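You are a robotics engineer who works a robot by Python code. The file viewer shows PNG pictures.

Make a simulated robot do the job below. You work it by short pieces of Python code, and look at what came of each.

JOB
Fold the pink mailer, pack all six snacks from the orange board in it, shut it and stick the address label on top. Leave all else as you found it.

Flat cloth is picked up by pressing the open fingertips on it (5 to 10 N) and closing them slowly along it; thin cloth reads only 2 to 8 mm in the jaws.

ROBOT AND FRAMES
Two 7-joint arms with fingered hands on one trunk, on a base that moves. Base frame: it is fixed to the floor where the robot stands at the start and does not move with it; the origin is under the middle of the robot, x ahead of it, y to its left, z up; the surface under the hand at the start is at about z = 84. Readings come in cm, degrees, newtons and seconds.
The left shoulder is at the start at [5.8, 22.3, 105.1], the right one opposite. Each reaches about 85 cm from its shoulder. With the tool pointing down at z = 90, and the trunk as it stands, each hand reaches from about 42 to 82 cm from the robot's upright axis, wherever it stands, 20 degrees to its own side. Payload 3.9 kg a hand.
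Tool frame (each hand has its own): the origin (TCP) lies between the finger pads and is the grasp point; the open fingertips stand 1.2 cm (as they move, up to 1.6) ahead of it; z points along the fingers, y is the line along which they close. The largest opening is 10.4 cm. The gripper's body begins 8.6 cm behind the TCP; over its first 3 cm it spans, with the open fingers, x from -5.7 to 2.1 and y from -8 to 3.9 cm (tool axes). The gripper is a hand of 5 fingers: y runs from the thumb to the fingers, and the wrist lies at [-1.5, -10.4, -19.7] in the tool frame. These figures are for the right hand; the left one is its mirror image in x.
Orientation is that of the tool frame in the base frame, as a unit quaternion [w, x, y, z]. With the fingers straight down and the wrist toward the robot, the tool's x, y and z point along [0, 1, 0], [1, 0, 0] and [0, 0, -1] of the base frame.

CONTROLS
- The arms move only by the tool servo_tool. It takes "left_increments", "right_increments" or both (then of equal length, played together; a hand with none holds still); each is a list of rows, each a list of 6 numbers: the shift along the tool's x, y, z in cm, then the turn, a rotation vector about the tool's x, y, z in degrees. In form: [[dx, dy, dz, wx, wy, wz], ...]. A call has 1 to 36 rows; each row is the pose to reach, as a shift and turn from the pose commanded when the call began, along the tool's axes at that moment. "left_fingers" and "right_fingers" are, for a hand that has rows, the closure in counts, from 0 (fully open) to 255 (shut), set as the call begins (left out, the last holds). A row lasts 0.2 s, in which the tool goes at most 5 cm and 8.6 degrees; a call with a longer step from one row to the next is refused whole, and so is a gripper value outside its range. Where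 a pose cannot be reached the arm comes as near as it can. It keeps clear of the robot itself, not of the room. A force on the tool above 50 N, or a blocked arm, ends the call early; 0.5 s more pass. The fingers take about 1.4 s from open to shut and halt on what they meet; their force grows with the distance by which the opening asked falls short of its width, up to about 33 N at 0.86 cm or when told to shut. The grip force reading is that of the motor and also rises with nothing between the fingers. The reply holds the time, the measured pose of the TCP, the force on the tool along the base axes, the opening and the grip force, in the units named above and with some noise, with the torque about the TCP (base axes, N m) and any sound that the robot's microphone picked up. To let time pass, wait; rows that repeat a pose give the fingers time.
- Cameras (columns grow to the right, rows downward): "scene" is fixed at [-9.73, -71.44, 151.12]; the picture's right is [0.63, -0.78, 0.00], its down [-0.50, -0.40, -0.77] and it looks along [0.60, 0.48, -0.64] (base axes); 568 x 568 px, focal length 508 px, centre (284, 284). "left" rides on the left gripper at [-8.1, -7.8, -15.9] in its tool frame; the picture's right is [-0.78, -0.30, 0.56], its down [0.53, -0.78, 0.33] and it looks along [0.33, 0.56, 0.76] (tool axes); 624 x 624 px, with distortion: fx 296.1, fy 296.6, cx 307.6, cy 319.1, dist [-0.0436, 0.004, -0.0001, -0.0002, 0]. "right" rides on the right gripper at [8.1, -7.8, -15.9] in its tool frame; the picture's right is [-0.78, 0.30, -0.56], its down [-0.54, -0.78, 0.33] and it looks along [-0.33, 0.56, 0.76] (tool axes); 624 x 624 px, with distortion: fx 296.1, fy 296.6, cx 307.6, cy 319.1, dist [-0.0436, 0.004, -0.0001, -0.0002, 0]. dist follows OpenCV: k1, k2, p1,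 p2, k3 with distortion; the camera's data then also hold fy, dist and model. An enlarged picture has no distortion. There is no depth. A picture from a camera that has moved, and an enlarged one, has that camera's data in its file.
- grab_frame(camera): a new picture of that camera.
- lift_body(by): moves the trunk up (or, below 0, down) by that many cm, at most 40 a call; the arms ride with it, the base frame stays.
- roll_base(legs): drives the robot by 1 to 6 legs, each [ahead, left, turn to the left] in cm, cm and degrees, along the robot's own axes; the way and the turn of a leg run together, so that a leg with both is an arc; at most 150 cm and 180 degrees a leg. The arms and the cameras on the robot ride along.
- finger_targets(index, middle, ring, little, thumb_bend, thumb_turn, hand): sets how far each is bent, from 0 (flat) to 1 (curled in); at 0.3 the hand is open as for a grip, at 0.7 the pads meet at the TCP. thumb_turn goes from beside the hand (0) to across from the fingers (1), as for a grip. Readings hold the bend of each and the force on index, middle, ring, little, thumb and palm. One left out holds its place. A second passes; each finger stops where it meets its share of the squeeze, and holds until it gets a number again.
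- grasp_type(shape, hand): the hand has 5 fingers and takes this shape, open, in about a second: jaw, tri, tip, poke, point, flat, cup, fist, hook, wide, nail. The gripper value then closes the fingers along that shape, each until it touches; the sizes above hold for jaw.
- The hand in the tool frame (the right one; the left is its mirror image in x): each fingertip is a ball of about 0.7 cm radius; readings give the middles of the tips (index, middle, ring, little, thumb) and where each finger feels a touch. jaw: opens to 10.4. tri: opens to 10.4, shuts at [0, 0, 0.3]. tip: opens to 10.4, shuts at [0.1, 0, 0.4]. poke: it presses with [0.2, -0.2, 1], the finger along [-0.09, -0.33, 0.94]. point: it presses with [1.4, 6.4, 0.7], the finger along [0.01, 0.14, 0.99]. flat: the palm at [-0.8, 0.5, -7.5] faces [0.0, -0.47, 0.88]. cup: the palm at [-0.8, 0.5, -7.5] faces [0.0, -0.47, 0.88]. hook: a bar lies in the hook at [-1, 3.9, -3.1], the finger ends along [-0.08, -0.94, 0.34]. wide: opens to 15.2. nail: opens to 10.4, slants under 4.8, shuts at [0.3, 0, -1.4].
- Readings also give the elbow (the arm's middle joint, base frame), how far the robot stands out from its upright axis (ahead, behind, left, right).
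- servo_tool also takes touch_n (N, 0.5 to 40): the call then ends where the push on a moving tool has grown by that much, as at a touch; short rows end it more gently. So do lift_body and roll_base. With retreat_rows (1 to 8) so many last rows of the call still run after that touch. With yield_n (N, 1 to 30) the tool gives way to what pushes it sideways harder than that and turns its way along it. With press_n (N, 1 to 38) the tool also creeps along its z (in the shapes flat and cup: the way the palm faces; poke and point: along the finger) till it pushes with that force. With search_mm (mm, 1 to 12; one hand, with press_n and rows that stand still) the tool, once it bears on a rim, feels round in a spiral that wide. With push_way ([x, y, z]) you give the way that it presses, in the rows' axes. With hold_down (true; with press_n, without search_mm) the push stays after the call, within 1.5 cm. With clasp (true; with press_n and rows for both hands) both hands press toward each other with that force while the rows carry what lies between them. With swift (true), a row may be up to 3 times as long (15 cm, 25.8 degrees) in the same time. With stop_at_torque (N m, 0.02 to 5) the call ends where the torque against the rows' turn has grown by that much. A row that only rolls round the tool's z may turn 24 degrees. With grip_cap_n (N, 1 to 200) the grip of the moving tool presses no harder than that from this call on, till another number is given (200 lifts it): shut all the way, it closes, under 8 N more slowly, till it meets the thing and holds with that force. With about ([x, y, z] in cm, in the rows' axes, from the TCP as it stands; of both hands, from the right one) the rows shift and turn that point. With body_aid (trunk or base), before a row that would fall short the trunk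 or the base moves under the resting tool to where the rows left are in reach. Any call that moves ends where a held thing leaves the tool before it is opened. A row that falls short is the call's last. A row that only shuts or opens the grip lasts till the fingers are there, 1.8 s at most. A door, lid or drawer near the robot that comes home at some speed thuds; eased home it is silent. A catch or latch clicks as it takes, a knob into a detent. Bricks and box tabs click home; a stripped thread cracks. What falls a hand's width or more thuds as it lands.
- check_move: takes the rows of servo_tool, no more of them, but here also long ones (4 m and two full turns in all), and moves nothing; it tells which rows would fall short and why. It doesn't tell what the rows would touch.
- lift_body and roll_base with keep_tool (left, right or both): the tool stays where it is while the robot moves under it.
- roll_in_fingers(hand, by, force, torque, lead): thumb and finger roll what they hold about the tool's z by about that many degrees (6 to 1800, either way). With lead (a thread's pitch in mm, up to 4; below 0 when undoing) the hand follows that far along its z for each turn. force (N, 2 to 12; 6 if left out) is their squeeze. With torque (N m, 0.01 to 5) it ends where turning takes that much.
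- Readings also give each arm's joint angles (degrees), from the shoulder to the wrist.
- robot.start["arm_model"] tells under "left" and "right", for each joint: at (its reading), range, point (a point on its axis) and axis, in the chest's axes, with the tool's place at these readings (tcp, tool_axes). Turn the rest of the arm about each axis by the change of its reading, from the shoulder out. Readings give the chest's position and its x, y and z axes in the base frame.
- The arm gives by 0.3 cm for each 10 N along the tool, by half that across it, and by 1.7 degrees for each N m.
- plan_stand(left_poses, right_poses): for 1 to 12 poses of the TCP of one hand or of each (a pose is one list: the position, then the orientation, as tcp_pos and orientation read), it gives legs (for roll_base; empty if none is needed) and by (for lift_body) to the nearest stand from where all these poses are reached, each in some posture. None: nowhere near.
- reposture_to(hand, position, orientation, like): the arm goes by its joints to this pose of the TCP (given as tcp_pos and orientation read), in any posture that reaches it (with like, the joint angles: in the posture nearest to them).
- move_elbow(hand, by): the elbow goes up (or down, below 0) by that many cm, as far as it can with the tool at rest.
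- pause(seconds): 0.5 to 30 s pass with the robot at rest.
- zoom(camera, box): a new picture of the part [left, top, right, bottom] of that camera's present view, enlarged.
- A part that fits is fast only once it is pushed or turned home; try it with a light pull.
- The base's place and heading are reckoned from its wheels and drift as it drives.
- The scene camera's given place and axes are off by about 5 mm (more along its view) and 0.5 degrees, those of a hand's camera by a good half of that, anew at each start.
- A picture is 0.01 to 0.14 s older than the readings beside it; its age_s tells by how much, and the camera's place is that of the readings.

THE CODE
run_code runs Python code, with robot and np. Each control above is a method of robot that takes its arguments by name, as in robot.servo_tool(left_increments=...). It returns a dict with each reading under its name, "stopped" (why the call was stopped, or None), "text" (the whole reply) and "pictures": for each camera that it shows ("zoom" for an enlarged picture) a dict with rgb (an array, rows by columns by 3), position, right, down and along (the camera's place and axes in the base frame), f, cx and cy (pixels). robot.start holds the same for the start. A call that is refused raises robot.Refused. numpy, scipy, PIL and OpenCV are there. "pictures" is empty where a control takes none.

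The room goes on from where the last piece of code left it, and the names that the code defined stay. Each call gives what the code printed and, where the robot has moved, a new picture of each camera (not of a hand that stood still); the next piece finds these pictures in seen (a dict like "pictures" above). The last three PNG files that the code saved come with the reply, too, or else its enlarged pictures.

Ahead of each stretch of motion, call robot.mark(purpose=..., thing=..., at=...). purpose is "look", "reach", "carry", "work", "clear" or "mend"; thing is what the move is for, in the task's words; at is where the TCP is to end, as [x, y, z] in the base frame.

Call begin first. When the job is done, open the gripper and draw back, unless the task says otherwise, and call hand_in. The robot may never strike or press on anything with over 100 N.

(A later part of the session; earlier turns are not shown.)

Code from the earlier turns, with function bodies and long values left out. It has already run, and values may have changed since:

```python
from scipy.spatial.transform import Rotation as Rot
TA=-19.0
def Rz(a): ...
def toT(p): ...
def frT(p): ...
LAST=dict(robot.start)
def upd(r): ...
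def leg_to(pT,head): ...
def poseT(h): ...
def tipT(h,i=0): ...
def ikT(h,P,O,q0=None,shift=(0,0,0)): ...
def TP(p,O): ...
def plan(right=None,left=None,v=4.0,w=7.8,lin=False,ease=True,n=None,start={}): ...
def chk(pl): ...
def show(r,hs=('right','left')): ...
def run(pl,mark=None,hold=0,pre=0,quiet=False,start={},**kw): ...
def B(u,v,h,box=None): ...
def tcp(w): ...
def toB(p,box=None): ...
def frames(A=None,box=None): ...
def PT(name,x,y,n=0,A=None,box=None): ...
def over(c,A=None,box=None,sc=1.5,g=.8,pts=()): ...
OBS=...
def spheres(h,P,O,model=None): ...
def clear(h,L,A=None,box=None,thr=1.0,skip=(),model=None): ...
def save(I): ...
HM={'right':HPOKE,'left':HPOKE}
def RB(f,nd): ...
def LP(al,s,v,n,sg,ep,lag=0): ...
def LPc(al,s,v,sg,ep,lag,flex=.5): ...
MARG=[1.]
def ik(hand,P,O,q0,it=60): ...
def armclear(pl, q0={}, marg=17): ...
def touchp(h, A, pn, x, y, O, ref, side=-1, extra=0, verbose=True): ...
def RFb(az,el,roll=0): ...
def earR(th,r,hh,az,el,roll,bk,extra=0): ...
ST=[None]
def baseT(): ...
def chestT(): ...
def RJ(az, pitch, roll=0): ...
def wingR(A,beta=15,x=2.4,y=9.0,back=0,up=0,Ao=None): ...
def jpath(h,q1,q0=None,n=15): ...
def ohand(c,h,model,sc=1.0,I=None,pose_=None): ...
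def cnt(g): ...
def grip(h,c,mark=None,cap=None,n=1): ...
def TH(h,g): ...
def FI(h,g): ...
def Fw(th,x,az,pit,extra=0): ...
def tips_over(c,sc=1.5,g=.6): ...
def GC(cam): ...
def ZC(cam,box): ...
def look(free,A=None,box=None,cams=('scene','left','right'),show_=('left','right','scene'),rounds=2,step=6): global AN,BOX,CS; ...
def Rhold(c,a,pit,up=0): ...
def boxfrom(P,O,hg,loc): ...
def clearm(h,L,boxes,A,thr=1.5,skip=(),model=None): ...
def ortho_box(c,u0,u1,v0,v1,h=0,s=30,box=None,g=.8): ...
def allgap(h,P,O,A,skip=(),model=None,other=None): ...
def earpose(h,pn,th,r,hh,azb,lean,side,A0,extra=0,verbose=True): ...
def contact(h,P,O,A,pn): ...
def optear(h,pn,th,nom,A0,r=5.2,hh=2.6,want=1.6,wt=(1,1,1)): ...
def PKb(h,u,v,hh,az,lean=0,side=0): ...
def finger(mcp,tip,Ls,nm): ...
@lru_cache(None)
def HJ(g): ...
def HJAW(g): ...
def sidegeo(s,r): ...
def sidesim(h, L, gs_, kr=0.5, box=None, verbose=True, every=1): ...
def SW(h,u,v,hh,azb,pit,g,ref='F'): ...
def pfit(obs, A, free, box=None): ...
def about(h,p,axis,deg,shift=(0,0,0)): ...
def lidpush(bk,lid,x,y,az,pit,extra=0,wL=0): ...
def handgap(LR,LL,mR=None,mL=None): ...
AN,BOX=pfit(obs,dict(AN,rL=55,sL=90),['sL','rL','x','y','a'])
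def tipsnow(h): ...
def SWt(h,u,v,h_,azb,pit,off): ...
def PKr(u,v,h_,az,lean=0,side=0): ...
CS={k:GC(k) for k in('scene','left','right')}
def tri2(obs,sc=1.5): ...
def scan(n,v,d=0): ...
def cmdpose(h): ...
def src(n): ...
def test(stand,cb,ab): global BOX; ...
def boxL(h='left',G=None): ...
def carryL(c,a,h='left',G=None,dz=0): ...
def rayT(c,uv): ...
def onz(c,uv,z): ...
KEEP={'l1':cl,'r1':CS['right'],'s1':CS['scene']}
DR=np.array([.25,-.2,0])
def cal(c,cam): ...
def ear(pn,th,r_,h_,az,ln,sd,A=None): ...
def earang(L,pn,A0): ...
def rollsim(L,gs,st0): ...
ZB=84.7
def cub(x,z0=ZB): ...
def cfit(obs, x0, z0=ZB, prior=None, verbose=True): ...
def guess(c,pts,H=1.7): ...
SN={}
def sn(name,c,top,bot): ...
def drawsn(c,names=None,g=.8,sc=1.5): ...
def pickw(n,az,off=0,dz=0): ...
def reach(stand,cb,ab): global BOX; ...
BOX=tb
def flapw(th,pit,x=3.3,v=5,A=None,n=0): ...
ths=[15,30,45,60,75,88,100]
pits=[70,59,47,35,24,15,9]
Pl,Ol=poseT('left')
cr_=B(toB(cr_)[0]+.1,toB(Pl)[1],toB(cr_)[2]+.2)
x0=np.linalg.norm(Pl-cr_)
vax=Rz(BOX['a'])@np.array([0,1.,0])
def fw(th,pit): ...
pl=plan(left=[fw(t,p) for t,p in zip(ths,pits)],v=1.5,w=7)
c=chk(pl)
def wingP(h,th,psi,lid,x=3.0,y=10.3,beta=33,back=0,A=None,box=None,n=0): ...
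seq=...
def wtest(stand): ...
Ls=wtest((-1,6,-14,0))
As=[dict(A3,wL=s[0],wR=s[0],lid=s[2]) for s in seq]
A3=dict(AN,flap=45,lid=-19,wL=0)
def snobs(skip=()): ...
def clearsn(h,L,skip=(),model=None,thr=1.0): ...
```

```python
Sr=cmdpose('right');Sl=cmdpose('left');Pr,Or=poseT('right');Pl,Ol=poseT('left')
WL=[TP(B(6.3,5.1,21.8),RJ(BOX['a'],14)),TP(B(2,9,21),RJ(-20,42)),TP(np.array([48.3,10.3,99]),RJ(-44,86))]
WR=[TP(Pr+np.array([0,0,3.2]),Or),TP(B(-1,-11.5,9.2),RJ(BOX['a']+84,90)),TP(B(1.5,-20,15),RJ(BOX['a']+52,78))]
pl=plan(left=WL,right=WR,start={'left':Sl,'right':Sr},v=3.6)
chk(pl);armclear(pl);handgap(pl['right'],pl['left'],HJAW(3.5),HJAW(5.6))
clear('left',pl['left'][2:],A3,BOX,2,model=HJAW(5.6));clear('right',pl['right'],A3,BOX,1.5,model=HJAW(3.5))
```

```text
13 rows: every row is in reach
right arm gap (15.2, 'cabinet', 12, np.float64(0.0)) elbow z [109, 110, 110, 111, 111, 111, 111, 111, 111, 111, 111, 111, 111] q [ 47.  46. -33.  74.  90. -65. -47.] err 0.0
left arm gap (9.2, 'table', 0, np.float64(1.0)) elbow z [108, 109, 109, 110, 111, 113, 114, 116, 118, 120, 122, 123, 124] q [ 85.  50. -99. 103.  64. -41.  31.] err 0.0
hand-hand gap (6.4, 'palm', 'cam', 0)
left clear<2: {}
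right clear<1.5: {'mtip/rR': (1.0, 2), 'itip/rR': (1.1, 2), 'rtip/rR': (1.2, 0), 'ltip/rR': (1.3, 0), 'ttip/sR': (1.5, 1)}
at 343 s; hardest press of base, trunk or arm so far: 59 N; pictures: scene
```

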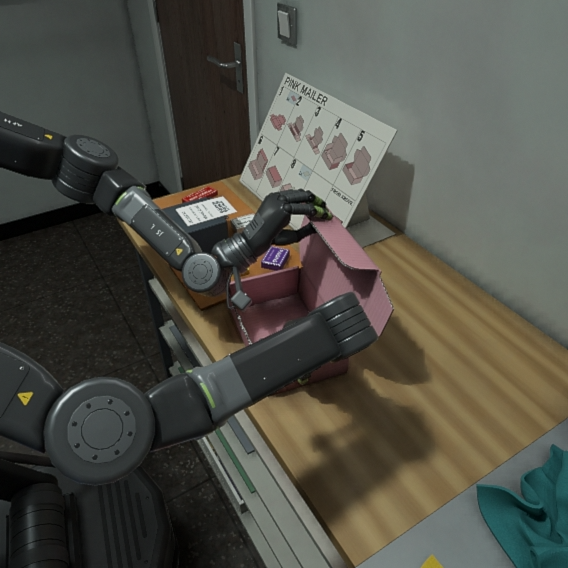

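```python
pl=plan(left=WL,start={'left':Sl},v=3.6)
r=run(pl,('clear','pink mailer'),start={'left':Sl},pre=1,left_fingers=cnt(5.6))
Sr=cmdpose('right')
pl=plan(right=WR,start={'right':Sr},v=3.2)
r=run(pl,('clear','pink mailer'),start={'right':Sr},pre=1,right_fingers=cnt(3.5))
HM['right']=HJAW(3.5);HM['left']=HJAW(5.6);AN.update(flap=45,wL=0)
look(['x','y','a','lid','flap'],show_=('right','scene'),rounds=3,step=6)
```

```text
t 349.1 stopped: None []
left tcpT [48.28 10.25 99.05] indexT [50.41  7.32 98.92] F_T [-0.5 -0.7  0.5] ff [0.1, 0.0, 0.1, 0.0, 0.1, 0.0] gap 5.57 
   q [85.3, 49.9, -98.4, 103.1, 65.4, -41.3, 30.1] elbowT [ 26.18  45.49 123.8 ]
  | right_touch: [[0.32, 0.32, 0.32], [-1.01, 0.28, 0.02], [-2.72, 0.29, -0.25], -, [-0.02, -0.63, 0.22]]
  | left joints allow a turn about the tool's z of: [170.0, -160.0]
  | hardest press of base, trunk or arm so far: 59 N
  | stops so far: 2
t 352.6 stopped: None []
right tcpT [ 45.33 -35.03  99.16] indexT [ 46.79 -32.94  99.42] F_T [0.47 0.16 0.  ] ff [0.1, 0.0, 0.0, 0.1, 0.0, 0.0] gap 3.61 
   q [46.6, 46.7, -32.8, 74.7, 90.0, -65.6, -46.0] elbowT [  5.82 -43.57 111.19]
  | right joints allow a turn about the tool's z of: [210.0, -70.0]
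  | hardest press of base, trunk or arm so far: 59 N
  | stops so far: 2
{'lid': np.float64(-6.2), 'flap': np.float64(46.7)} [ 48.08 -15.3   84.15] -12.7
at 353 s; hardest press of base, trunk or arm so far: 59 N; pictures: scene, right, left, p200.png, p201.png
```

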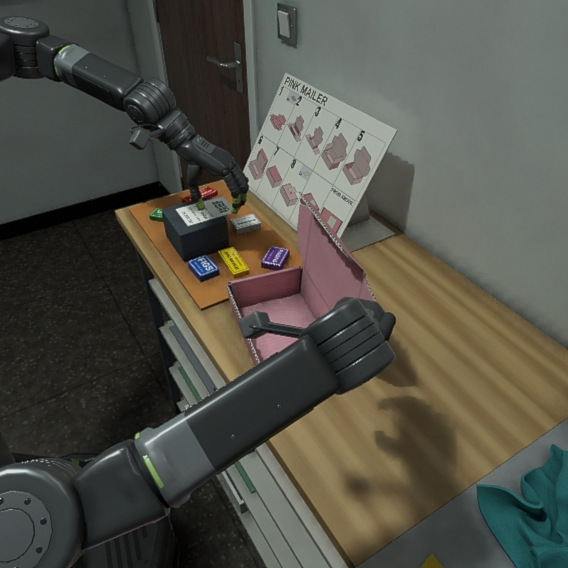

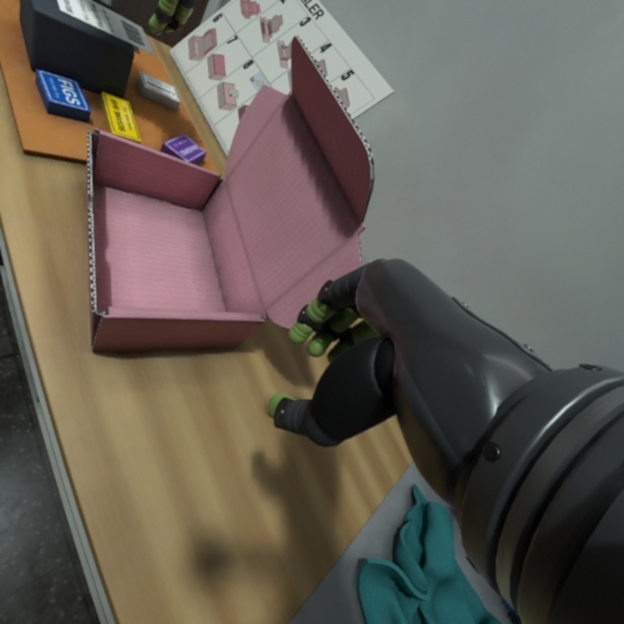

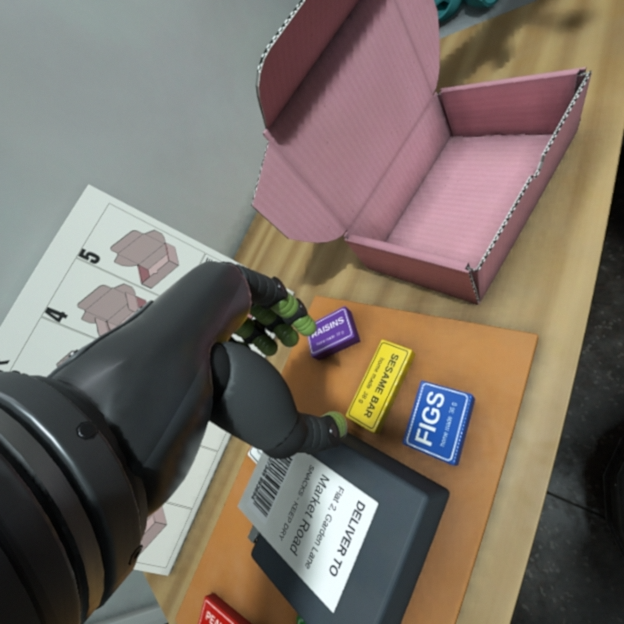

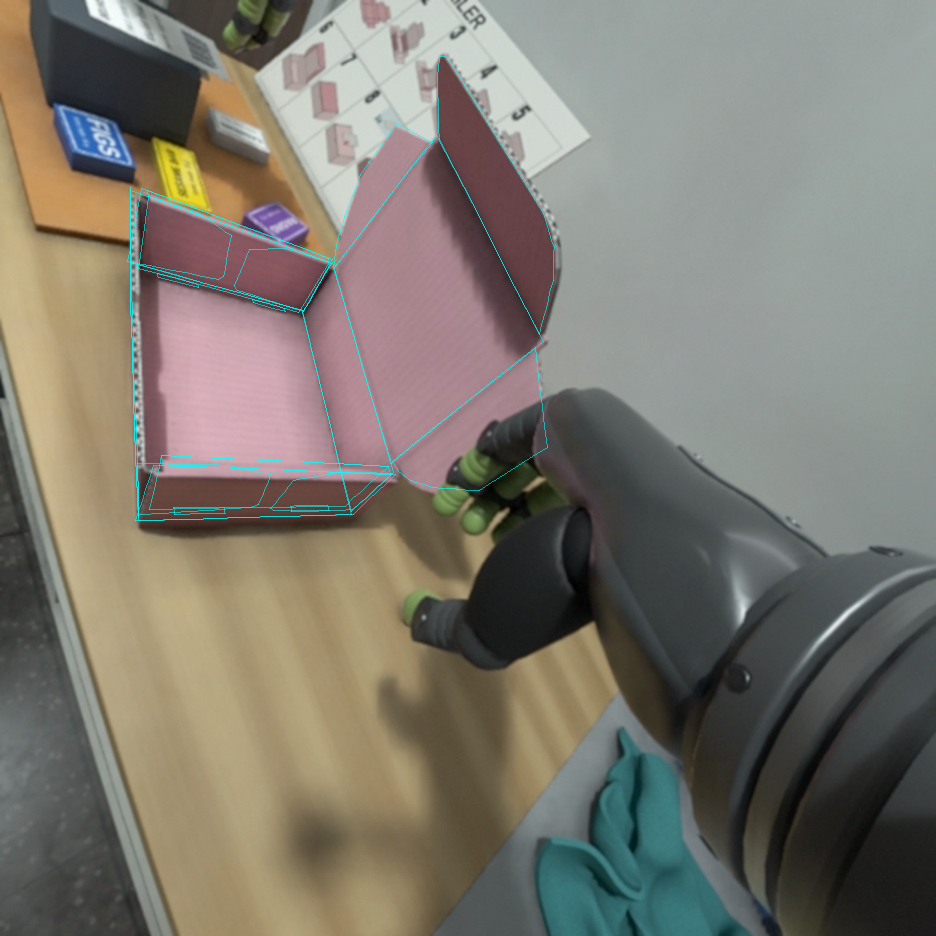

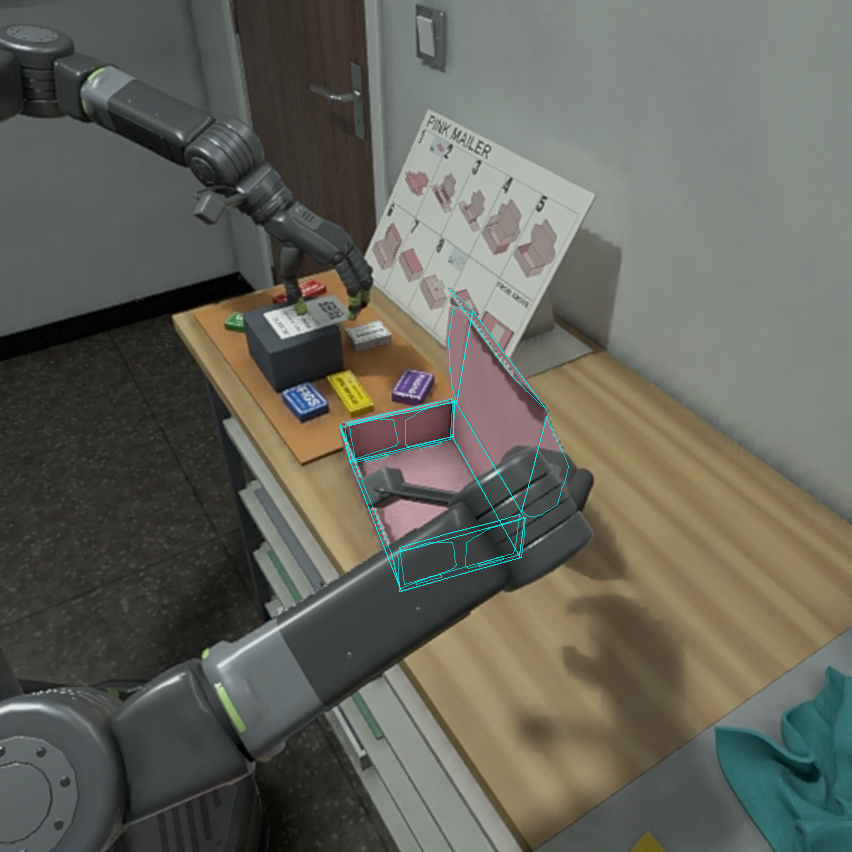

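```python
KEEP['l3']=CS['left'];KEEP['r3']=CS['right']
leg=leg_to([-1,6],TA-13);print(leg)
p,th=baseT();Pn=np.array([-1,6,0])+Rz(-13-th)@(poseT('left')[0]-p)
robot.mark(purpose='reach',thing='snacks',at=[round(float(x),1) for x in frT(Pn)])
r=upd(robot.roll_base(legs=[leg]));show(r);print(baseT())
cl=GC('left');cr=GC('right');save(drawsn(cl));save(over(cr,AN,BOX,1.5))
zl=ZC('left',[310,300,590,580]);save(drawsn(zl,sc=1.5))
```

```text
[3.722392013312462, 2.3464715794605726, -2.8999999999999986]
t 354.2 stopped: None []
right tcpT [ 47.57 -35.89  99.25] indexT [ 49.13 -33.87  99.51] F_T [-1.2   0.11  0.2 ] ff [0.0, 0.1, 0.0, 0.1, 0.0, 0.0] gap 3.61 
   q [46.5, 46.8, -32.6, 74.9, 90.1, -65.5, -46.2] elbowT [  7.48 -42.76 111.11]
left tcpT [52.63  9.02 99.03] indexT [54.61  5.99 98.91] F_T [-0.34 -0.86 -0.3 ] ff [0.1, 0.1, 0.1, 0.0, 0.0, 0.0] gap 5.57 
   q [85.5, 50.0, -98.4, 103.4, 65.4, -41.5, 30.2] elbowT [ 32.45  45.17 124.15]
  | hardest press of base, trunk or arm so far: 59 N
  | stops so far: 2
(array([-0.8 ,  5.59,  0.  ]), -13.0)
at 354 s; hardest press of base, trunk or arm so far: 59 N; pictures: scene, right, left, p202.png, p203.png, p204.png
```

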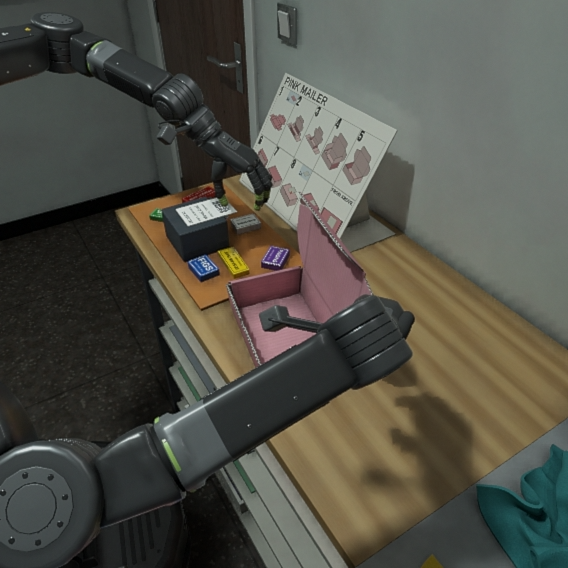

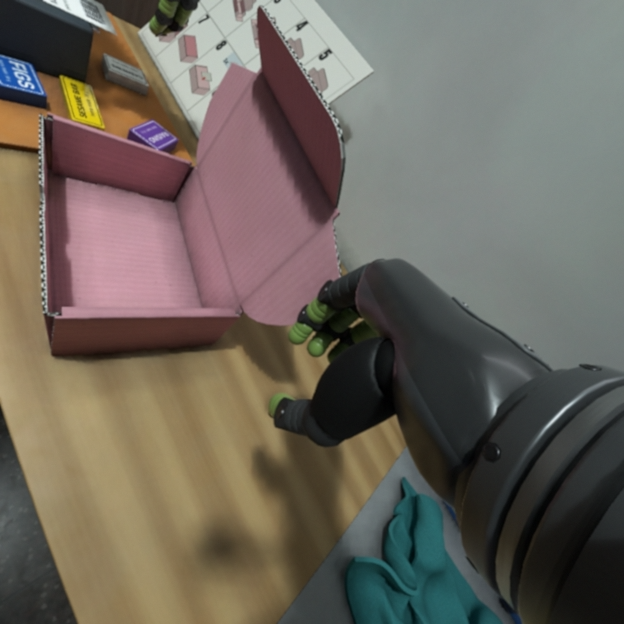

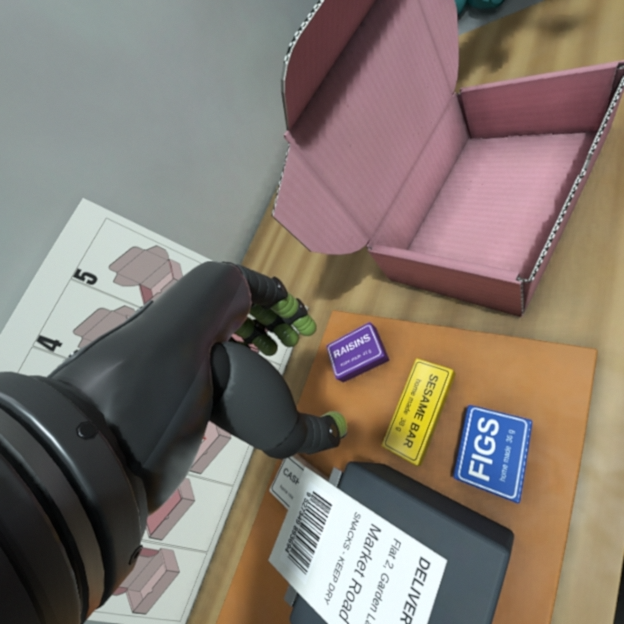

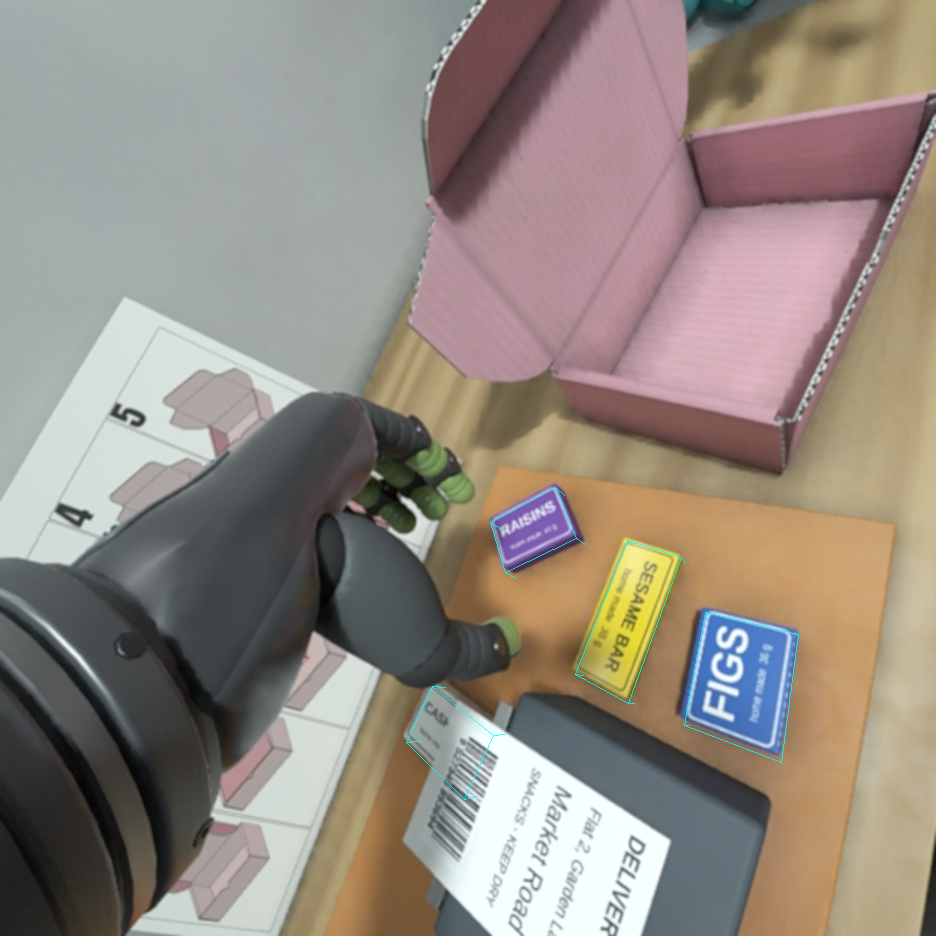

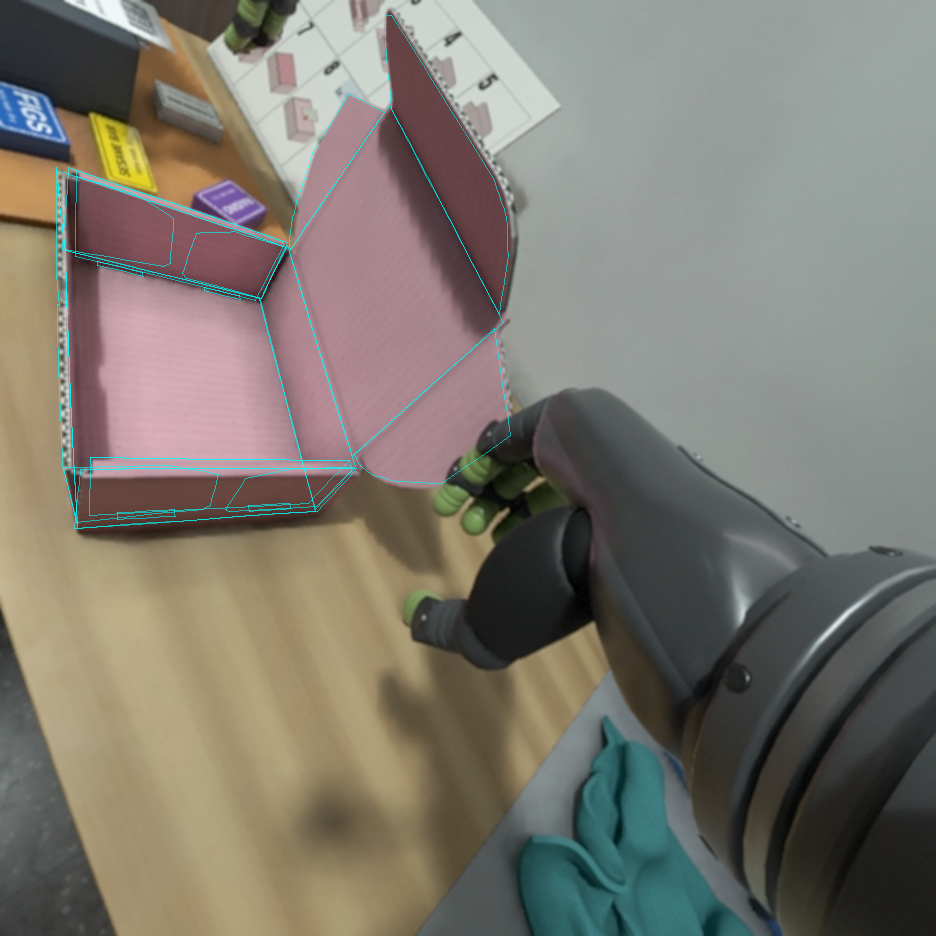

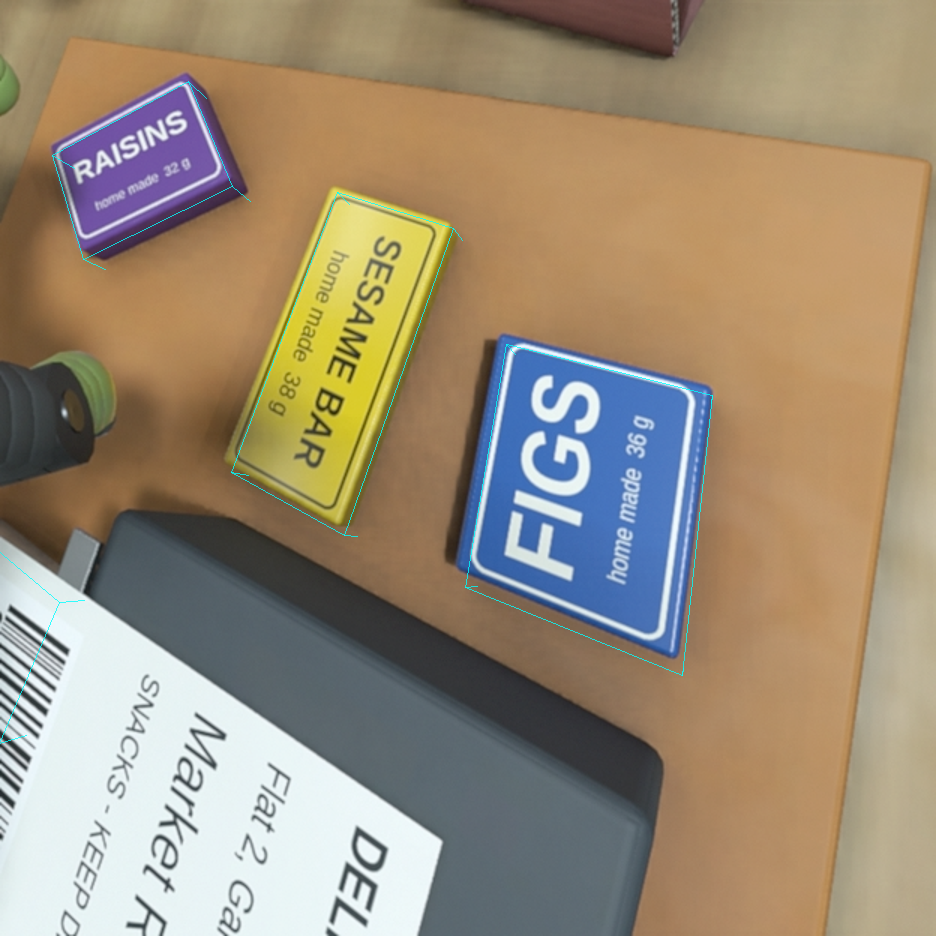

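```python
for n in SN:SN[n][:2]+=[.1,-.28]
DR=DR+np.array([.1,-.28,0])
print('label near-right',tri2([(KEEP['zb'],(247,311)),(KEEP['l3'],(378,502)),(cl,(447,559))],1))
print('label near-left',tri2([(KEEP['zb'],(192,234)),(KEEP['l3'],(334,611))],1))
print('label far-left',tri2([(KEEP['zb'],(416,173)),(KEEP['l3'],(238,506)),(cl,(268,559))],1))
KEEP['l4']=cl
look(['x','y','a','lid','wL','wR'],cams=('left','right'),show_=('left',),rounds=2,step=4)
OBS['label']=([43.5,16.5,91.7],[55.5,24.6,92.1])
w=pickw('raisins',SN['raisins'][2]-90,-.3);P,O=tcp(w)
W=[TP(P+np.array([-1.6,1.4,6]),O),TP(P+np.array([-.1,.1,2.5]),O),w]
pl=plan(left=W,v=3);chk(pl);clear('left',pl['left'],AN,BOX,1.5);clearsn('left',pl['left'])
```

```text
label near-right (array([43.65, 16.37, 92.53]), 0.31)
label near-left (array([43.92, 23.7 , 92.57]), 0.19)
label far-left (array([55.18, 23.2 , 92.54]), 0.2)
{'lid': np.float64(-6.6), 'wL': np.float64(0.4), 'wR': np.float64(4.0)} [ 48.09 -15.42  84.15] -12.4
7 rows: every row is in reach
left clear<1.5: {'mtip/board': (0.2, 6), 'itip/board': (0.3, 6), 'ttip/board': (0.3, 6), 'rtip/board': (0.6, 6), 'mtip/table': (0.9, 6), 'itip/table': (1.0, 6), 'ttip/table': (1.0, 6), 'mdip/board': (1.2, 6), 'rtip/table': (1.3, 6), 'td/board': (1.4, 6)}
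left snacks<1 {'itip/raisins': (0.6, 6), 'mtip/raisins': (0.5, 5), 'rtip/raisins': (0.8, 6), 'ttip/raisins': (0.7, 6)}
at 354 s; hardest press of base, trunk or arm so far: 59 N; pictures: scene, p205.png
```

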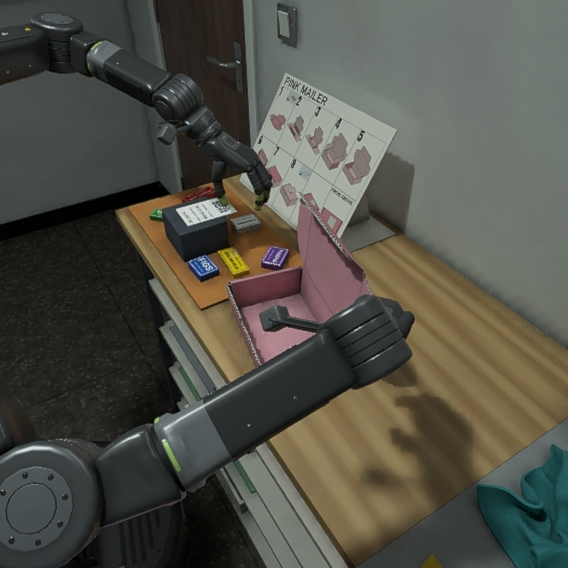

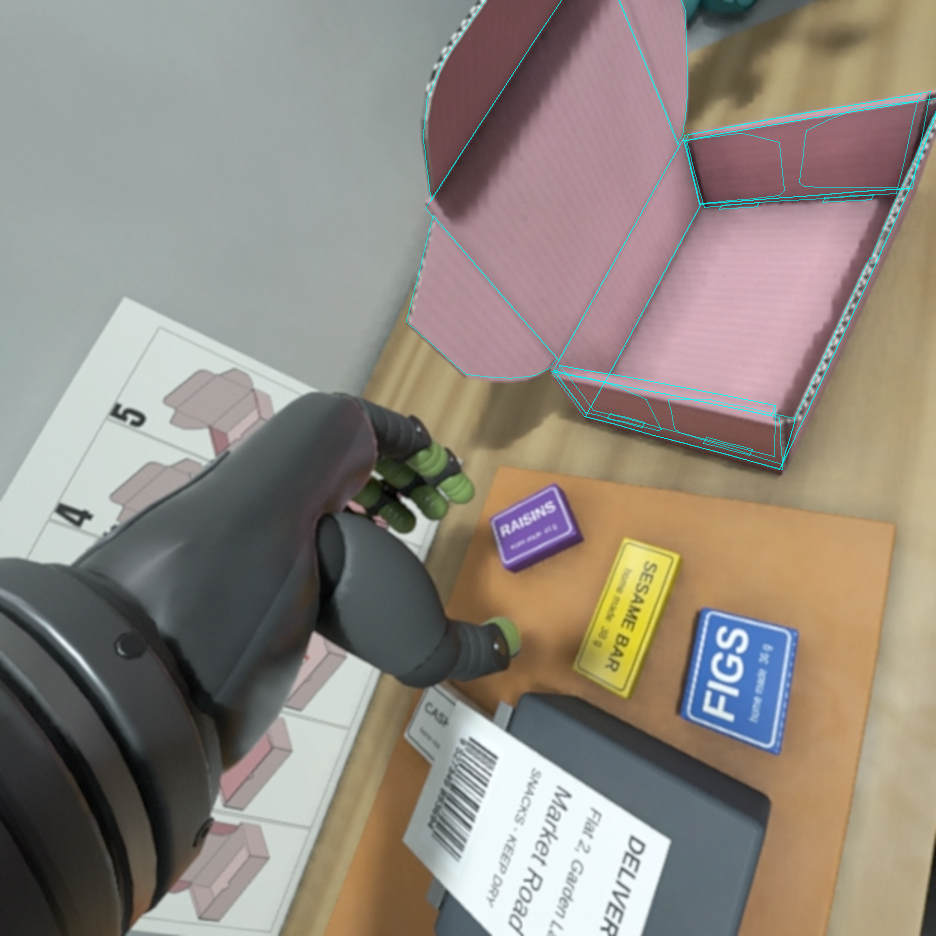

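```python
OBS['label']=([43.5,16.0,92.2],[55.3,23.8,92.7]);OBS['disp']=([40.7,13.2,84],[51.7,26.0,92.5])
r=run(pl,('reach','raisins'))
r=grip('left',255,('reach','raisins'),cap=10)
print([tipT('left',i).round(2) for i in range(5)])
```

```text
t 356.8 stopped: None []
left tcpT [57.51  4.17 85.95] indexT [59.27  1.03 85.59] F_T [-0.4  -0.67  2.3 ] ff [0.0, 1.9, 0.1, 0.0, 0.1, 0.0] gap 5.59 
   q [74.1, 31.4, -101.2, 73.6, 73.5, -30.9, 13.0] elbowT [ 35.57  36.26 117.73]
  | left_touch: [-, [0.96, 3.55, 1.2], -, -, -]
  | left joints allow a turn about the tool's z of: [0.0, 0.0]
  | hardest press of base, trunk or arm so far: 59 N
  | stops so far: 2
t 357.9 stopped: None []
left tcpT [57.65  4.21 86.12] indexT [58.83  1.74 85.71] F_T [-0.89  0.12  0.3 ] ff [1.8, 0.6, 0.4, 0.0, 2.4, 0.1] gap 4.18 
   q [74.2, 31.4, -101.2, 73.5, 73.6, -31.1, 13.0] elbowT [ 35.57  36.26 117.73]
  | left_mean force: [-0.05, -0.62, 1.5]
  | left_touch: [[-0.72, 2.26, 0.56], [1.05, 2.05, 0.42], [2.64, 2.06, -0.03], -, [-0.03, -2.37, 0.33]]
  | right_mean force: [0.06, -0.22, -0.18]
  | left joints allow a turn about the tool's z of: [0.0, 0.0]
  | hardest press of base, trunk or arm so far: 59 N
  | stops so far: 2
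grip 9.6 [[-0.64, 2.66, 0.41], [1.03, 2.68, 0.43], [2.67, 2.66, -0.03], [4.17, 2.34, -1.22], [-0.11, -3.04, 0.27]] [-0.01, 0.0, -0.03]
[array([58.83,  1.74, 85.71]), array([60.14,  2.78, 85.68]), array([61.4 ,  3.83, 86.14]), array([62.37,  5.03, 87.32]), array([55.65,  6.5 , 85.85])]
at 358 s; hardest press of base, trunk or arm so far: 59 N; pictures: scene, left
```

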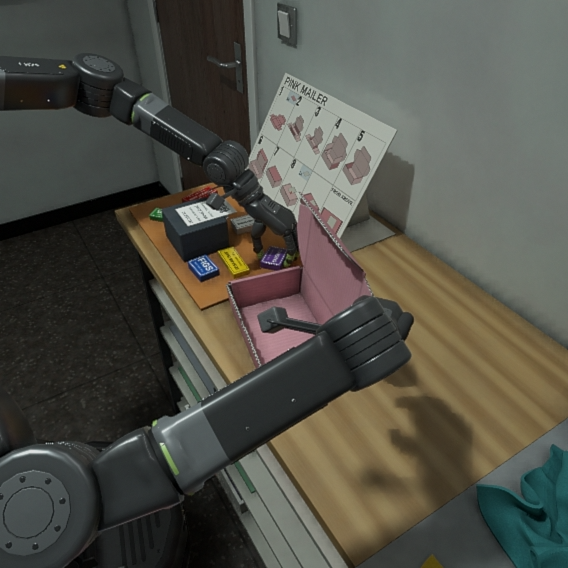

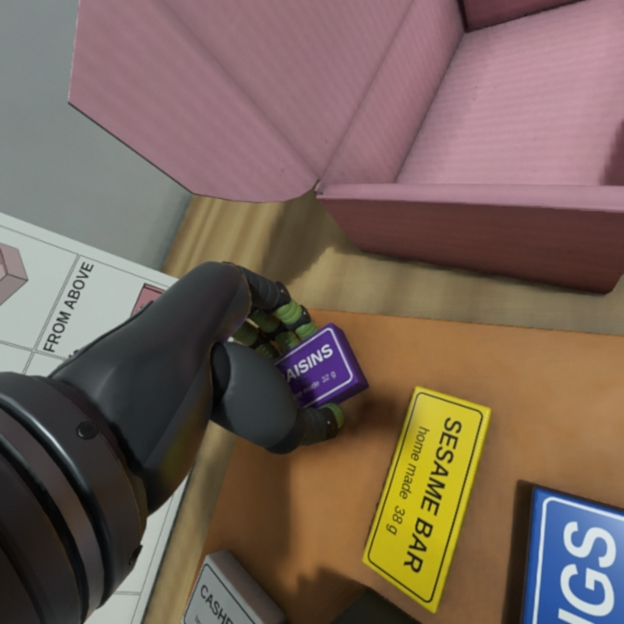

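```python
HELD={}
def hold(n):
    P,O=poseT('left');x=SN[n];c=np.array([x[0],x[1],ZB+x[5]/2]);o=O.T@(c-P);o[1]=np.mean([t[1] for t in LAST['left_touch'][:2] if t]+[0][:0])/2+LAST['left_touch'][4][1]/2
    HELD.update(n=n,o=o,dz=P[2]-ZB,L=x[3],W=x[4],H=x[5]);print('held',n,o.round(2),'dz %.2f'%HELD['dz'])
def heldmodel(g):
    o=HELD['o']*[-1,1,1];S=[('snack',tuple(o+np.array([a*(HELD['L']/2-.4),b*(HELD['W']/2-.4),HELD['H']/2-.4])),.5) for a in(-1,0,1) for b in(-1,1)]
    return list(HJAW(g))+S
def placew(v,hb,u=-.7,up=0,daz=0):
    O=RJ(BOX['a']+daz,90);p=B(u,v,hb+HELD['dz']+.08+up);o=HELD['o'].copy();o[2]=0;return TP(p-O@o,O)
def carry(pre,v,hb,u=-.7,go=True,vv=3.8):
    top=max(9.6,hb+HELD['dz']+4)
    W=pre+[TP(B(u-1.2,8.5,top+.8),RJ(BOX['a']-6,90))] if v<0 else pre
    W=W+[placew(v+(1.2 if v<0 else .6),hb,u-.2,up=top-hb-HELD['dz']-1.4 if v<0 else top-hb-HELD['dz']-.6),placew(v,hb,u,up=2.2),placew(v,hb,u)]
    pl=plan(left=W,v=vv);c=chk(pl);m=heldmodel(HELD['W'])
    clear('left',pl['left'][1:],AN,BOX,1.0,skip=('floor',),model=m);clearsn('left',pl['left'][1:-1],skip=(HELD['n'],),model=m,thr=.6);handgap([poseT('right')],pl['left'],None,m)
    return pl,'every row' in c['text']
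hold('raisins');P,O=poseT('left')
pl,ok=carry([TP(P+np.array([-.2,.1,2.5]),O),TP(P+np.array([-3,.6,7]),RJ(-45,90))],-4.7,.14)
```

```text
held raisins [ 0.16 -0.11  0.59] dz 1.42
13 rows: every row is in reach
left clear<1: {'snack/table': (0.3, 11), 'itip/table': (0.7, 11), 'mtip/table': (0.7, 11), 'ttip/table': (0.8, 11)}
left snacks<0.6 {}
hand-hand gap (7.8, 'cam', 'cam', 9)
at 358 s; hardest press of base, trunk or arm so far: 59 N; pictures: scene
```

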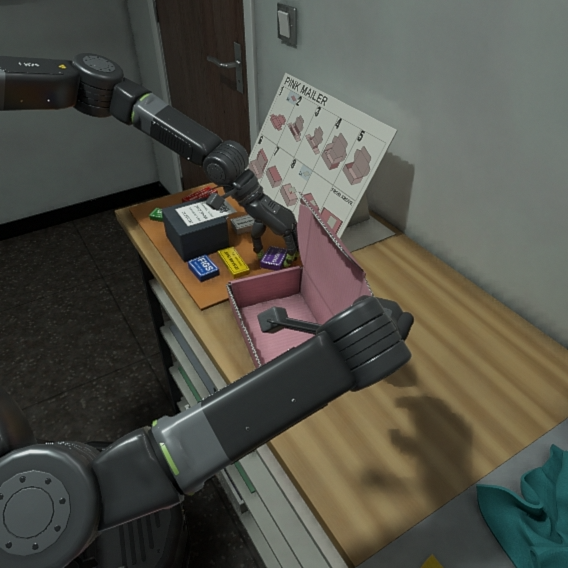

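```python
r=run(pl,('carry','raisins'))
print(toB(poseT('left')[0]).round(2))
```

```text
t 361.0 stopped: None []
left tcpT [ 46.42 -20.06  85.68] indexT [ 48.88 -21.26  85.3 ] F_T [ 0.25 -0.12 -0.3 ] ff [4.9, 2.9, 1.4, 0.1, 9.0, 0.1] gap 3.87 
   q [64.9, -10.9, -93.7, 56.8, 30.2, -69.2, 82.5] elbowT [ 31.14  13.04 112.55]
  | left_touch: [[-0.56, 2.08, 0.42], [1.12, 2.15, 0.42], [2.69, 2.07, -0.04], -, [-0.14, -2.38, 0.43]]
  | left joints allow a turn about the tool's z of: [90.0, -20.0]
  | hardest press of base, trunk or arm so far: 59 N
  | stops so far: 2
[-0.64 -4.89  1.53]
at 361 s; hardest press of base, trunk or arm so far: 59 N; pictures: scene, left
```

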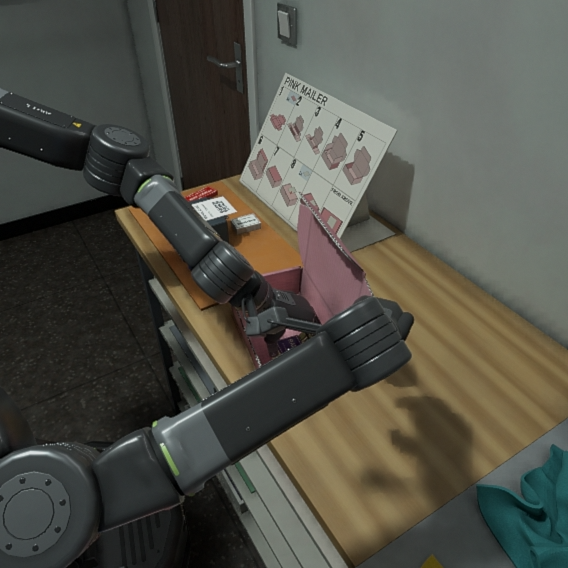

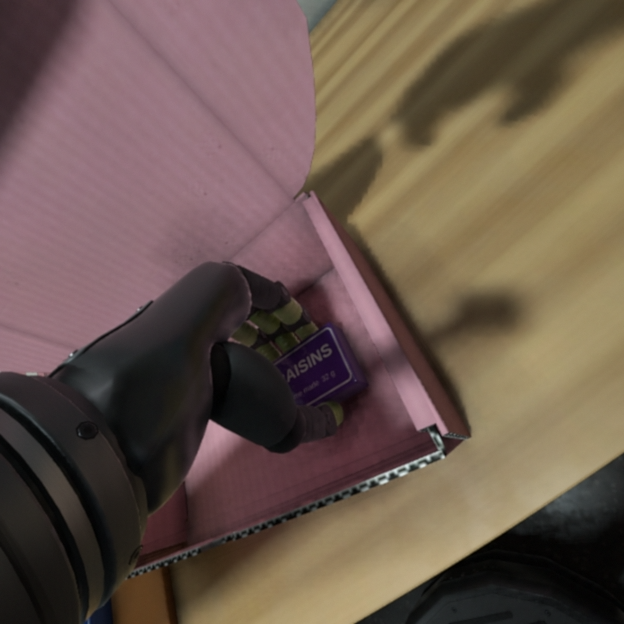

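```python
def placed():
    P,O=poseT('left');c=P+O@HELD['o'];n=HELD['n'];az=np.degrees(np.arctan2(O[1,0],O[0,0]))
    SN[n]=np.array([c[0],c[1],az,HELD['L'],HELD['W'],HELD['H'],P[2]-HELD['dz']]);print('placed',n,toB(c).round(2))
def fetch(n,az,off,g,mids=(),dz=.08,app=(0,0)):
    P,O=poseT('left');pb=toB(P);w=pickw(n,az,off,dz);Pw,Ow=tcp(w);a3=np.array([app[0],app[1],0])
    W=[TP(P+np.array([0,0,2.5]),O),TP(B(pb[0]-.3,min(pb[1]+1.5,4.8),8.3),O)]+list(mids)+[TP(Pw+np.array([0,0,5.5])+a3,Ow),TP(Pw+np.array([0,0,2.2]),Ow),w]
    pl=plan(left=W,v=3.8);c=chk(pl);m=HJAW(g)
    clear('left',pl['left'],AN,BOX,1.0,skip=('floor',),model=m);clearsn('left',pl['left'],model=m,thr=.6);armclear(pl)
    return pl,'every row' in c['text']
placed()
pl,ok=fetch('figs',SN['figs'][2]+90,-2.0,5.3,[TP(B(-4,13,10.3),RJ(-4,90))],app=(0,-.8))
```

```text
placed raisins [-0.75 -4.72  0.94]
12 rows: every row is in reach
left clear<1: {'lpip/disp': (0.2, 11), 'lprox/disp': (0.2, 11), 'ldip/disp': (0.3, 10), 'lmid/disp': (0.3, 10), 'mtip/board': (0.3, 11), 'itip/board': (0.4, 11), 'ttip/board': (0.4, 11), 'ltip/disp': (0.5, 10), 'lmcp/disp': (0.5, 11), 'rtip/board': (0.7, 11)}
left snacks<0.6 {'itip/sesame': (0.4, 11), 'itip/figs': (0.4, 11), 'idip/sesame': (0.4, 11), 'mtip/figs': (0.4, 11), 'mdip/sesame': (-0.1, 11), 'rdip/sesame': (0.5, 11), 'ttip/figs': (0.6, 11)}
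left arm gap (10.7, 'disp', 11, np.float64(1.0)) elbow z [113, 115, 116, 116, 116, 116, 116, 116, 115, 114, 113, 112] q [ 62.  34. -96. 111.  23. -85. 102.] err 0.0
at 361 s; hardest press of base, trunk or arm so far: 59 N; pictures: scene
```

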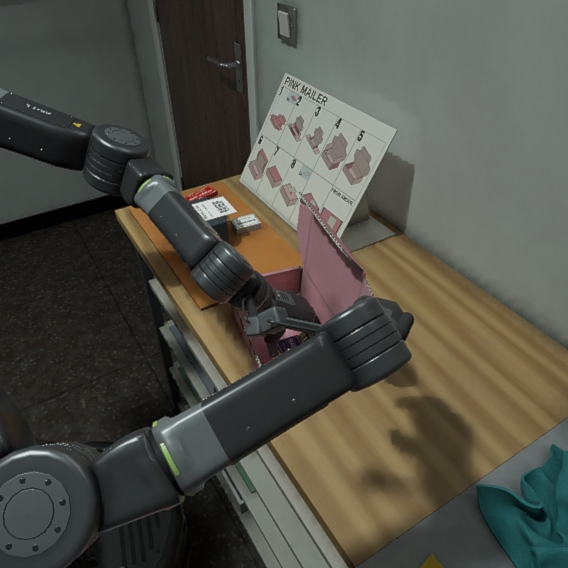

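```python
print('disp bottom',onz(zl,(235/1.5,520/1.5),84.7).round(1),onz(zl,(663/1.5,765/1.5),84.7).round(1),'top',onz(zl,(118/1.5,512/1.5),92.4).round(1),onz(zl,(652/1.5,822/1.5),92.4).round(1))
OBS['disp']=([40.7,13.6,84],[51.7,26.0,92.5])
pl,ok=fetch('sesame',SN['sesame'][2]-90,-2.0,4.7,[TP(B(-2.5,13,10.3),RJ(-8,90))],app=(0,-.6),dz=.02)
```

```text
disp bottom [51.7 14.  84.7] [41.  14.8 84.7] top [51.6 14.  92.4] [41.  14.5 92.4]
12 rows: every row is in reach
left clear<1: {'itip/board': (0.3, 11), 'mtip/board': (0.3, 11), 'ttip/board': (0.4, 11), 'rtip/board': (0.7, 11), 'mtip/table': (1.0, 11)}
left snacks<0.6 {'ttip/figs': (-0.0, 11), 'itip/sesame': (0.6, 11), 'mtip/sesame': (0.6, 11), 'td/figs': (-0.1, 11)}
left arm gap (8.8, 'disp', 11, np.float64(1.0)) elbow z [113, 115, 116, 117, 117, 117, 117, 117, 117, 116, 115, 114] q [ 67.  33. -97. 100.  28. -71.  91.] err 0.0
at 361 s; hardest press of base, trunk or arm so far: 59 N; pictures: scene
```

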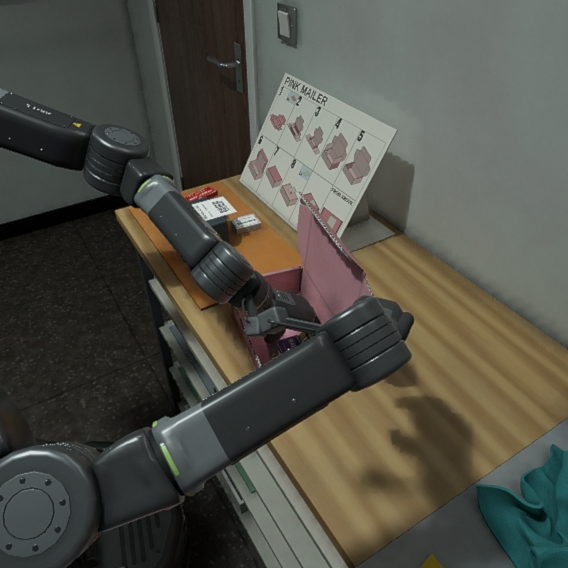

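```python
def pickw(n,az,off=0,dz=0,dy=0):
    x=SN[n];O=RJ(az,90);return TP(np.array([x[0],x[1],ZB+1.35+dz])+O[:,0]*off+O[:,1]*dy,O)
def fetch(n,az,off,g,mids=(),dz=.08,app=(0,0),dy=0):
    P,O=poseT('left');pb=toB(P);w=pickw(n,az,off,dz,dy);Pw,Ow=tcp(w);a3=np.array([app[0],app[1],0])
    W=[TP(P+np.array([0,0,2.5]),O),TP(B(pb[0]-.3,min(pb[1]+1.5,4.4),max(8.6,pb[2]+4.5)),O)]+list(mids)+[TP(Pw+np.array([0,0,5.5])+a3,Ow),TP(Pw+np.array([0,0,2.0]),Ow),w]
    pl=plan(left=W,v=3.6);c=chk(pl);m=HJAW(g)
    clear('left',pl['left'],AN,BOX,1.0,skip=('floor',),model=m);clearsn('left',pl['left'],model=m,thr=.6);armclear(pl)
    return pl,'every row' in c['text']
pl,ok=fetch('sesame',SN['sesame'][2]-90,-2.5,4.9,[TP(B(-2.5,13,10.3),RJ(-8,90))],app=(0,-.4),dz=.03,dy=.35)
if ok:
    r=run(pl,('reach','sesame bar'),pre=1,left_fingers=cnt(4.9))
    save(drawsn(GC('left')));save(drawsn(GC('right')))
```

```text
12 rows: every row is in reach
left clear<1: {'itip/board': (0.3, 11), 'mtip/board': (0.3, 11), 'ttip/board': (0.4, 11), 'rtip/board': (0.7, 11), 'mtip/table': (1.0, 11)}
left snacks<0.6 {'ttip/sesame': (0.5, 11), 'ttip/figs': (0.4, 11), 'td/figs': (0.3, 11)}
left arm gap (9.0, 'disp', 11, np.float64(1.0)) elbow z [113, 116, 117, 117, 117, 118, 118, 118, 118, 116, 115, 115] q [ 68.  32. -99.  99.  29. -70.  92.] err 0.0
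t 364.9 stopped: None []
left tcpT [49.8   5.58 86.06] indexT [52.78  4.67 85.76] F_T [1.39 0.27 2.6 ] ff [0.0, 1.8, 0.0, 0.1, 0.9, 0.1] gap 4.91 
   q [62.5, 32.6, -90.7, 98.8, 26.3, -72.9, 86.4] elbowT [ 33.63  37.26 112.73]
  | left_touch: [-, [0.79, 3.11, 1.14], -, -, [-0.31, -3.71, 1.19]]
  | left joints allow a turn about the tool's z of: [60.0, -130.0]
  | hardest press of base, trunk or arm so far: 59 N
  | stops so far: 2
at 365 s; hardest press of base, trunk or arm so far: 59 N; pictures: scene, left, p206.png, p207.png
```

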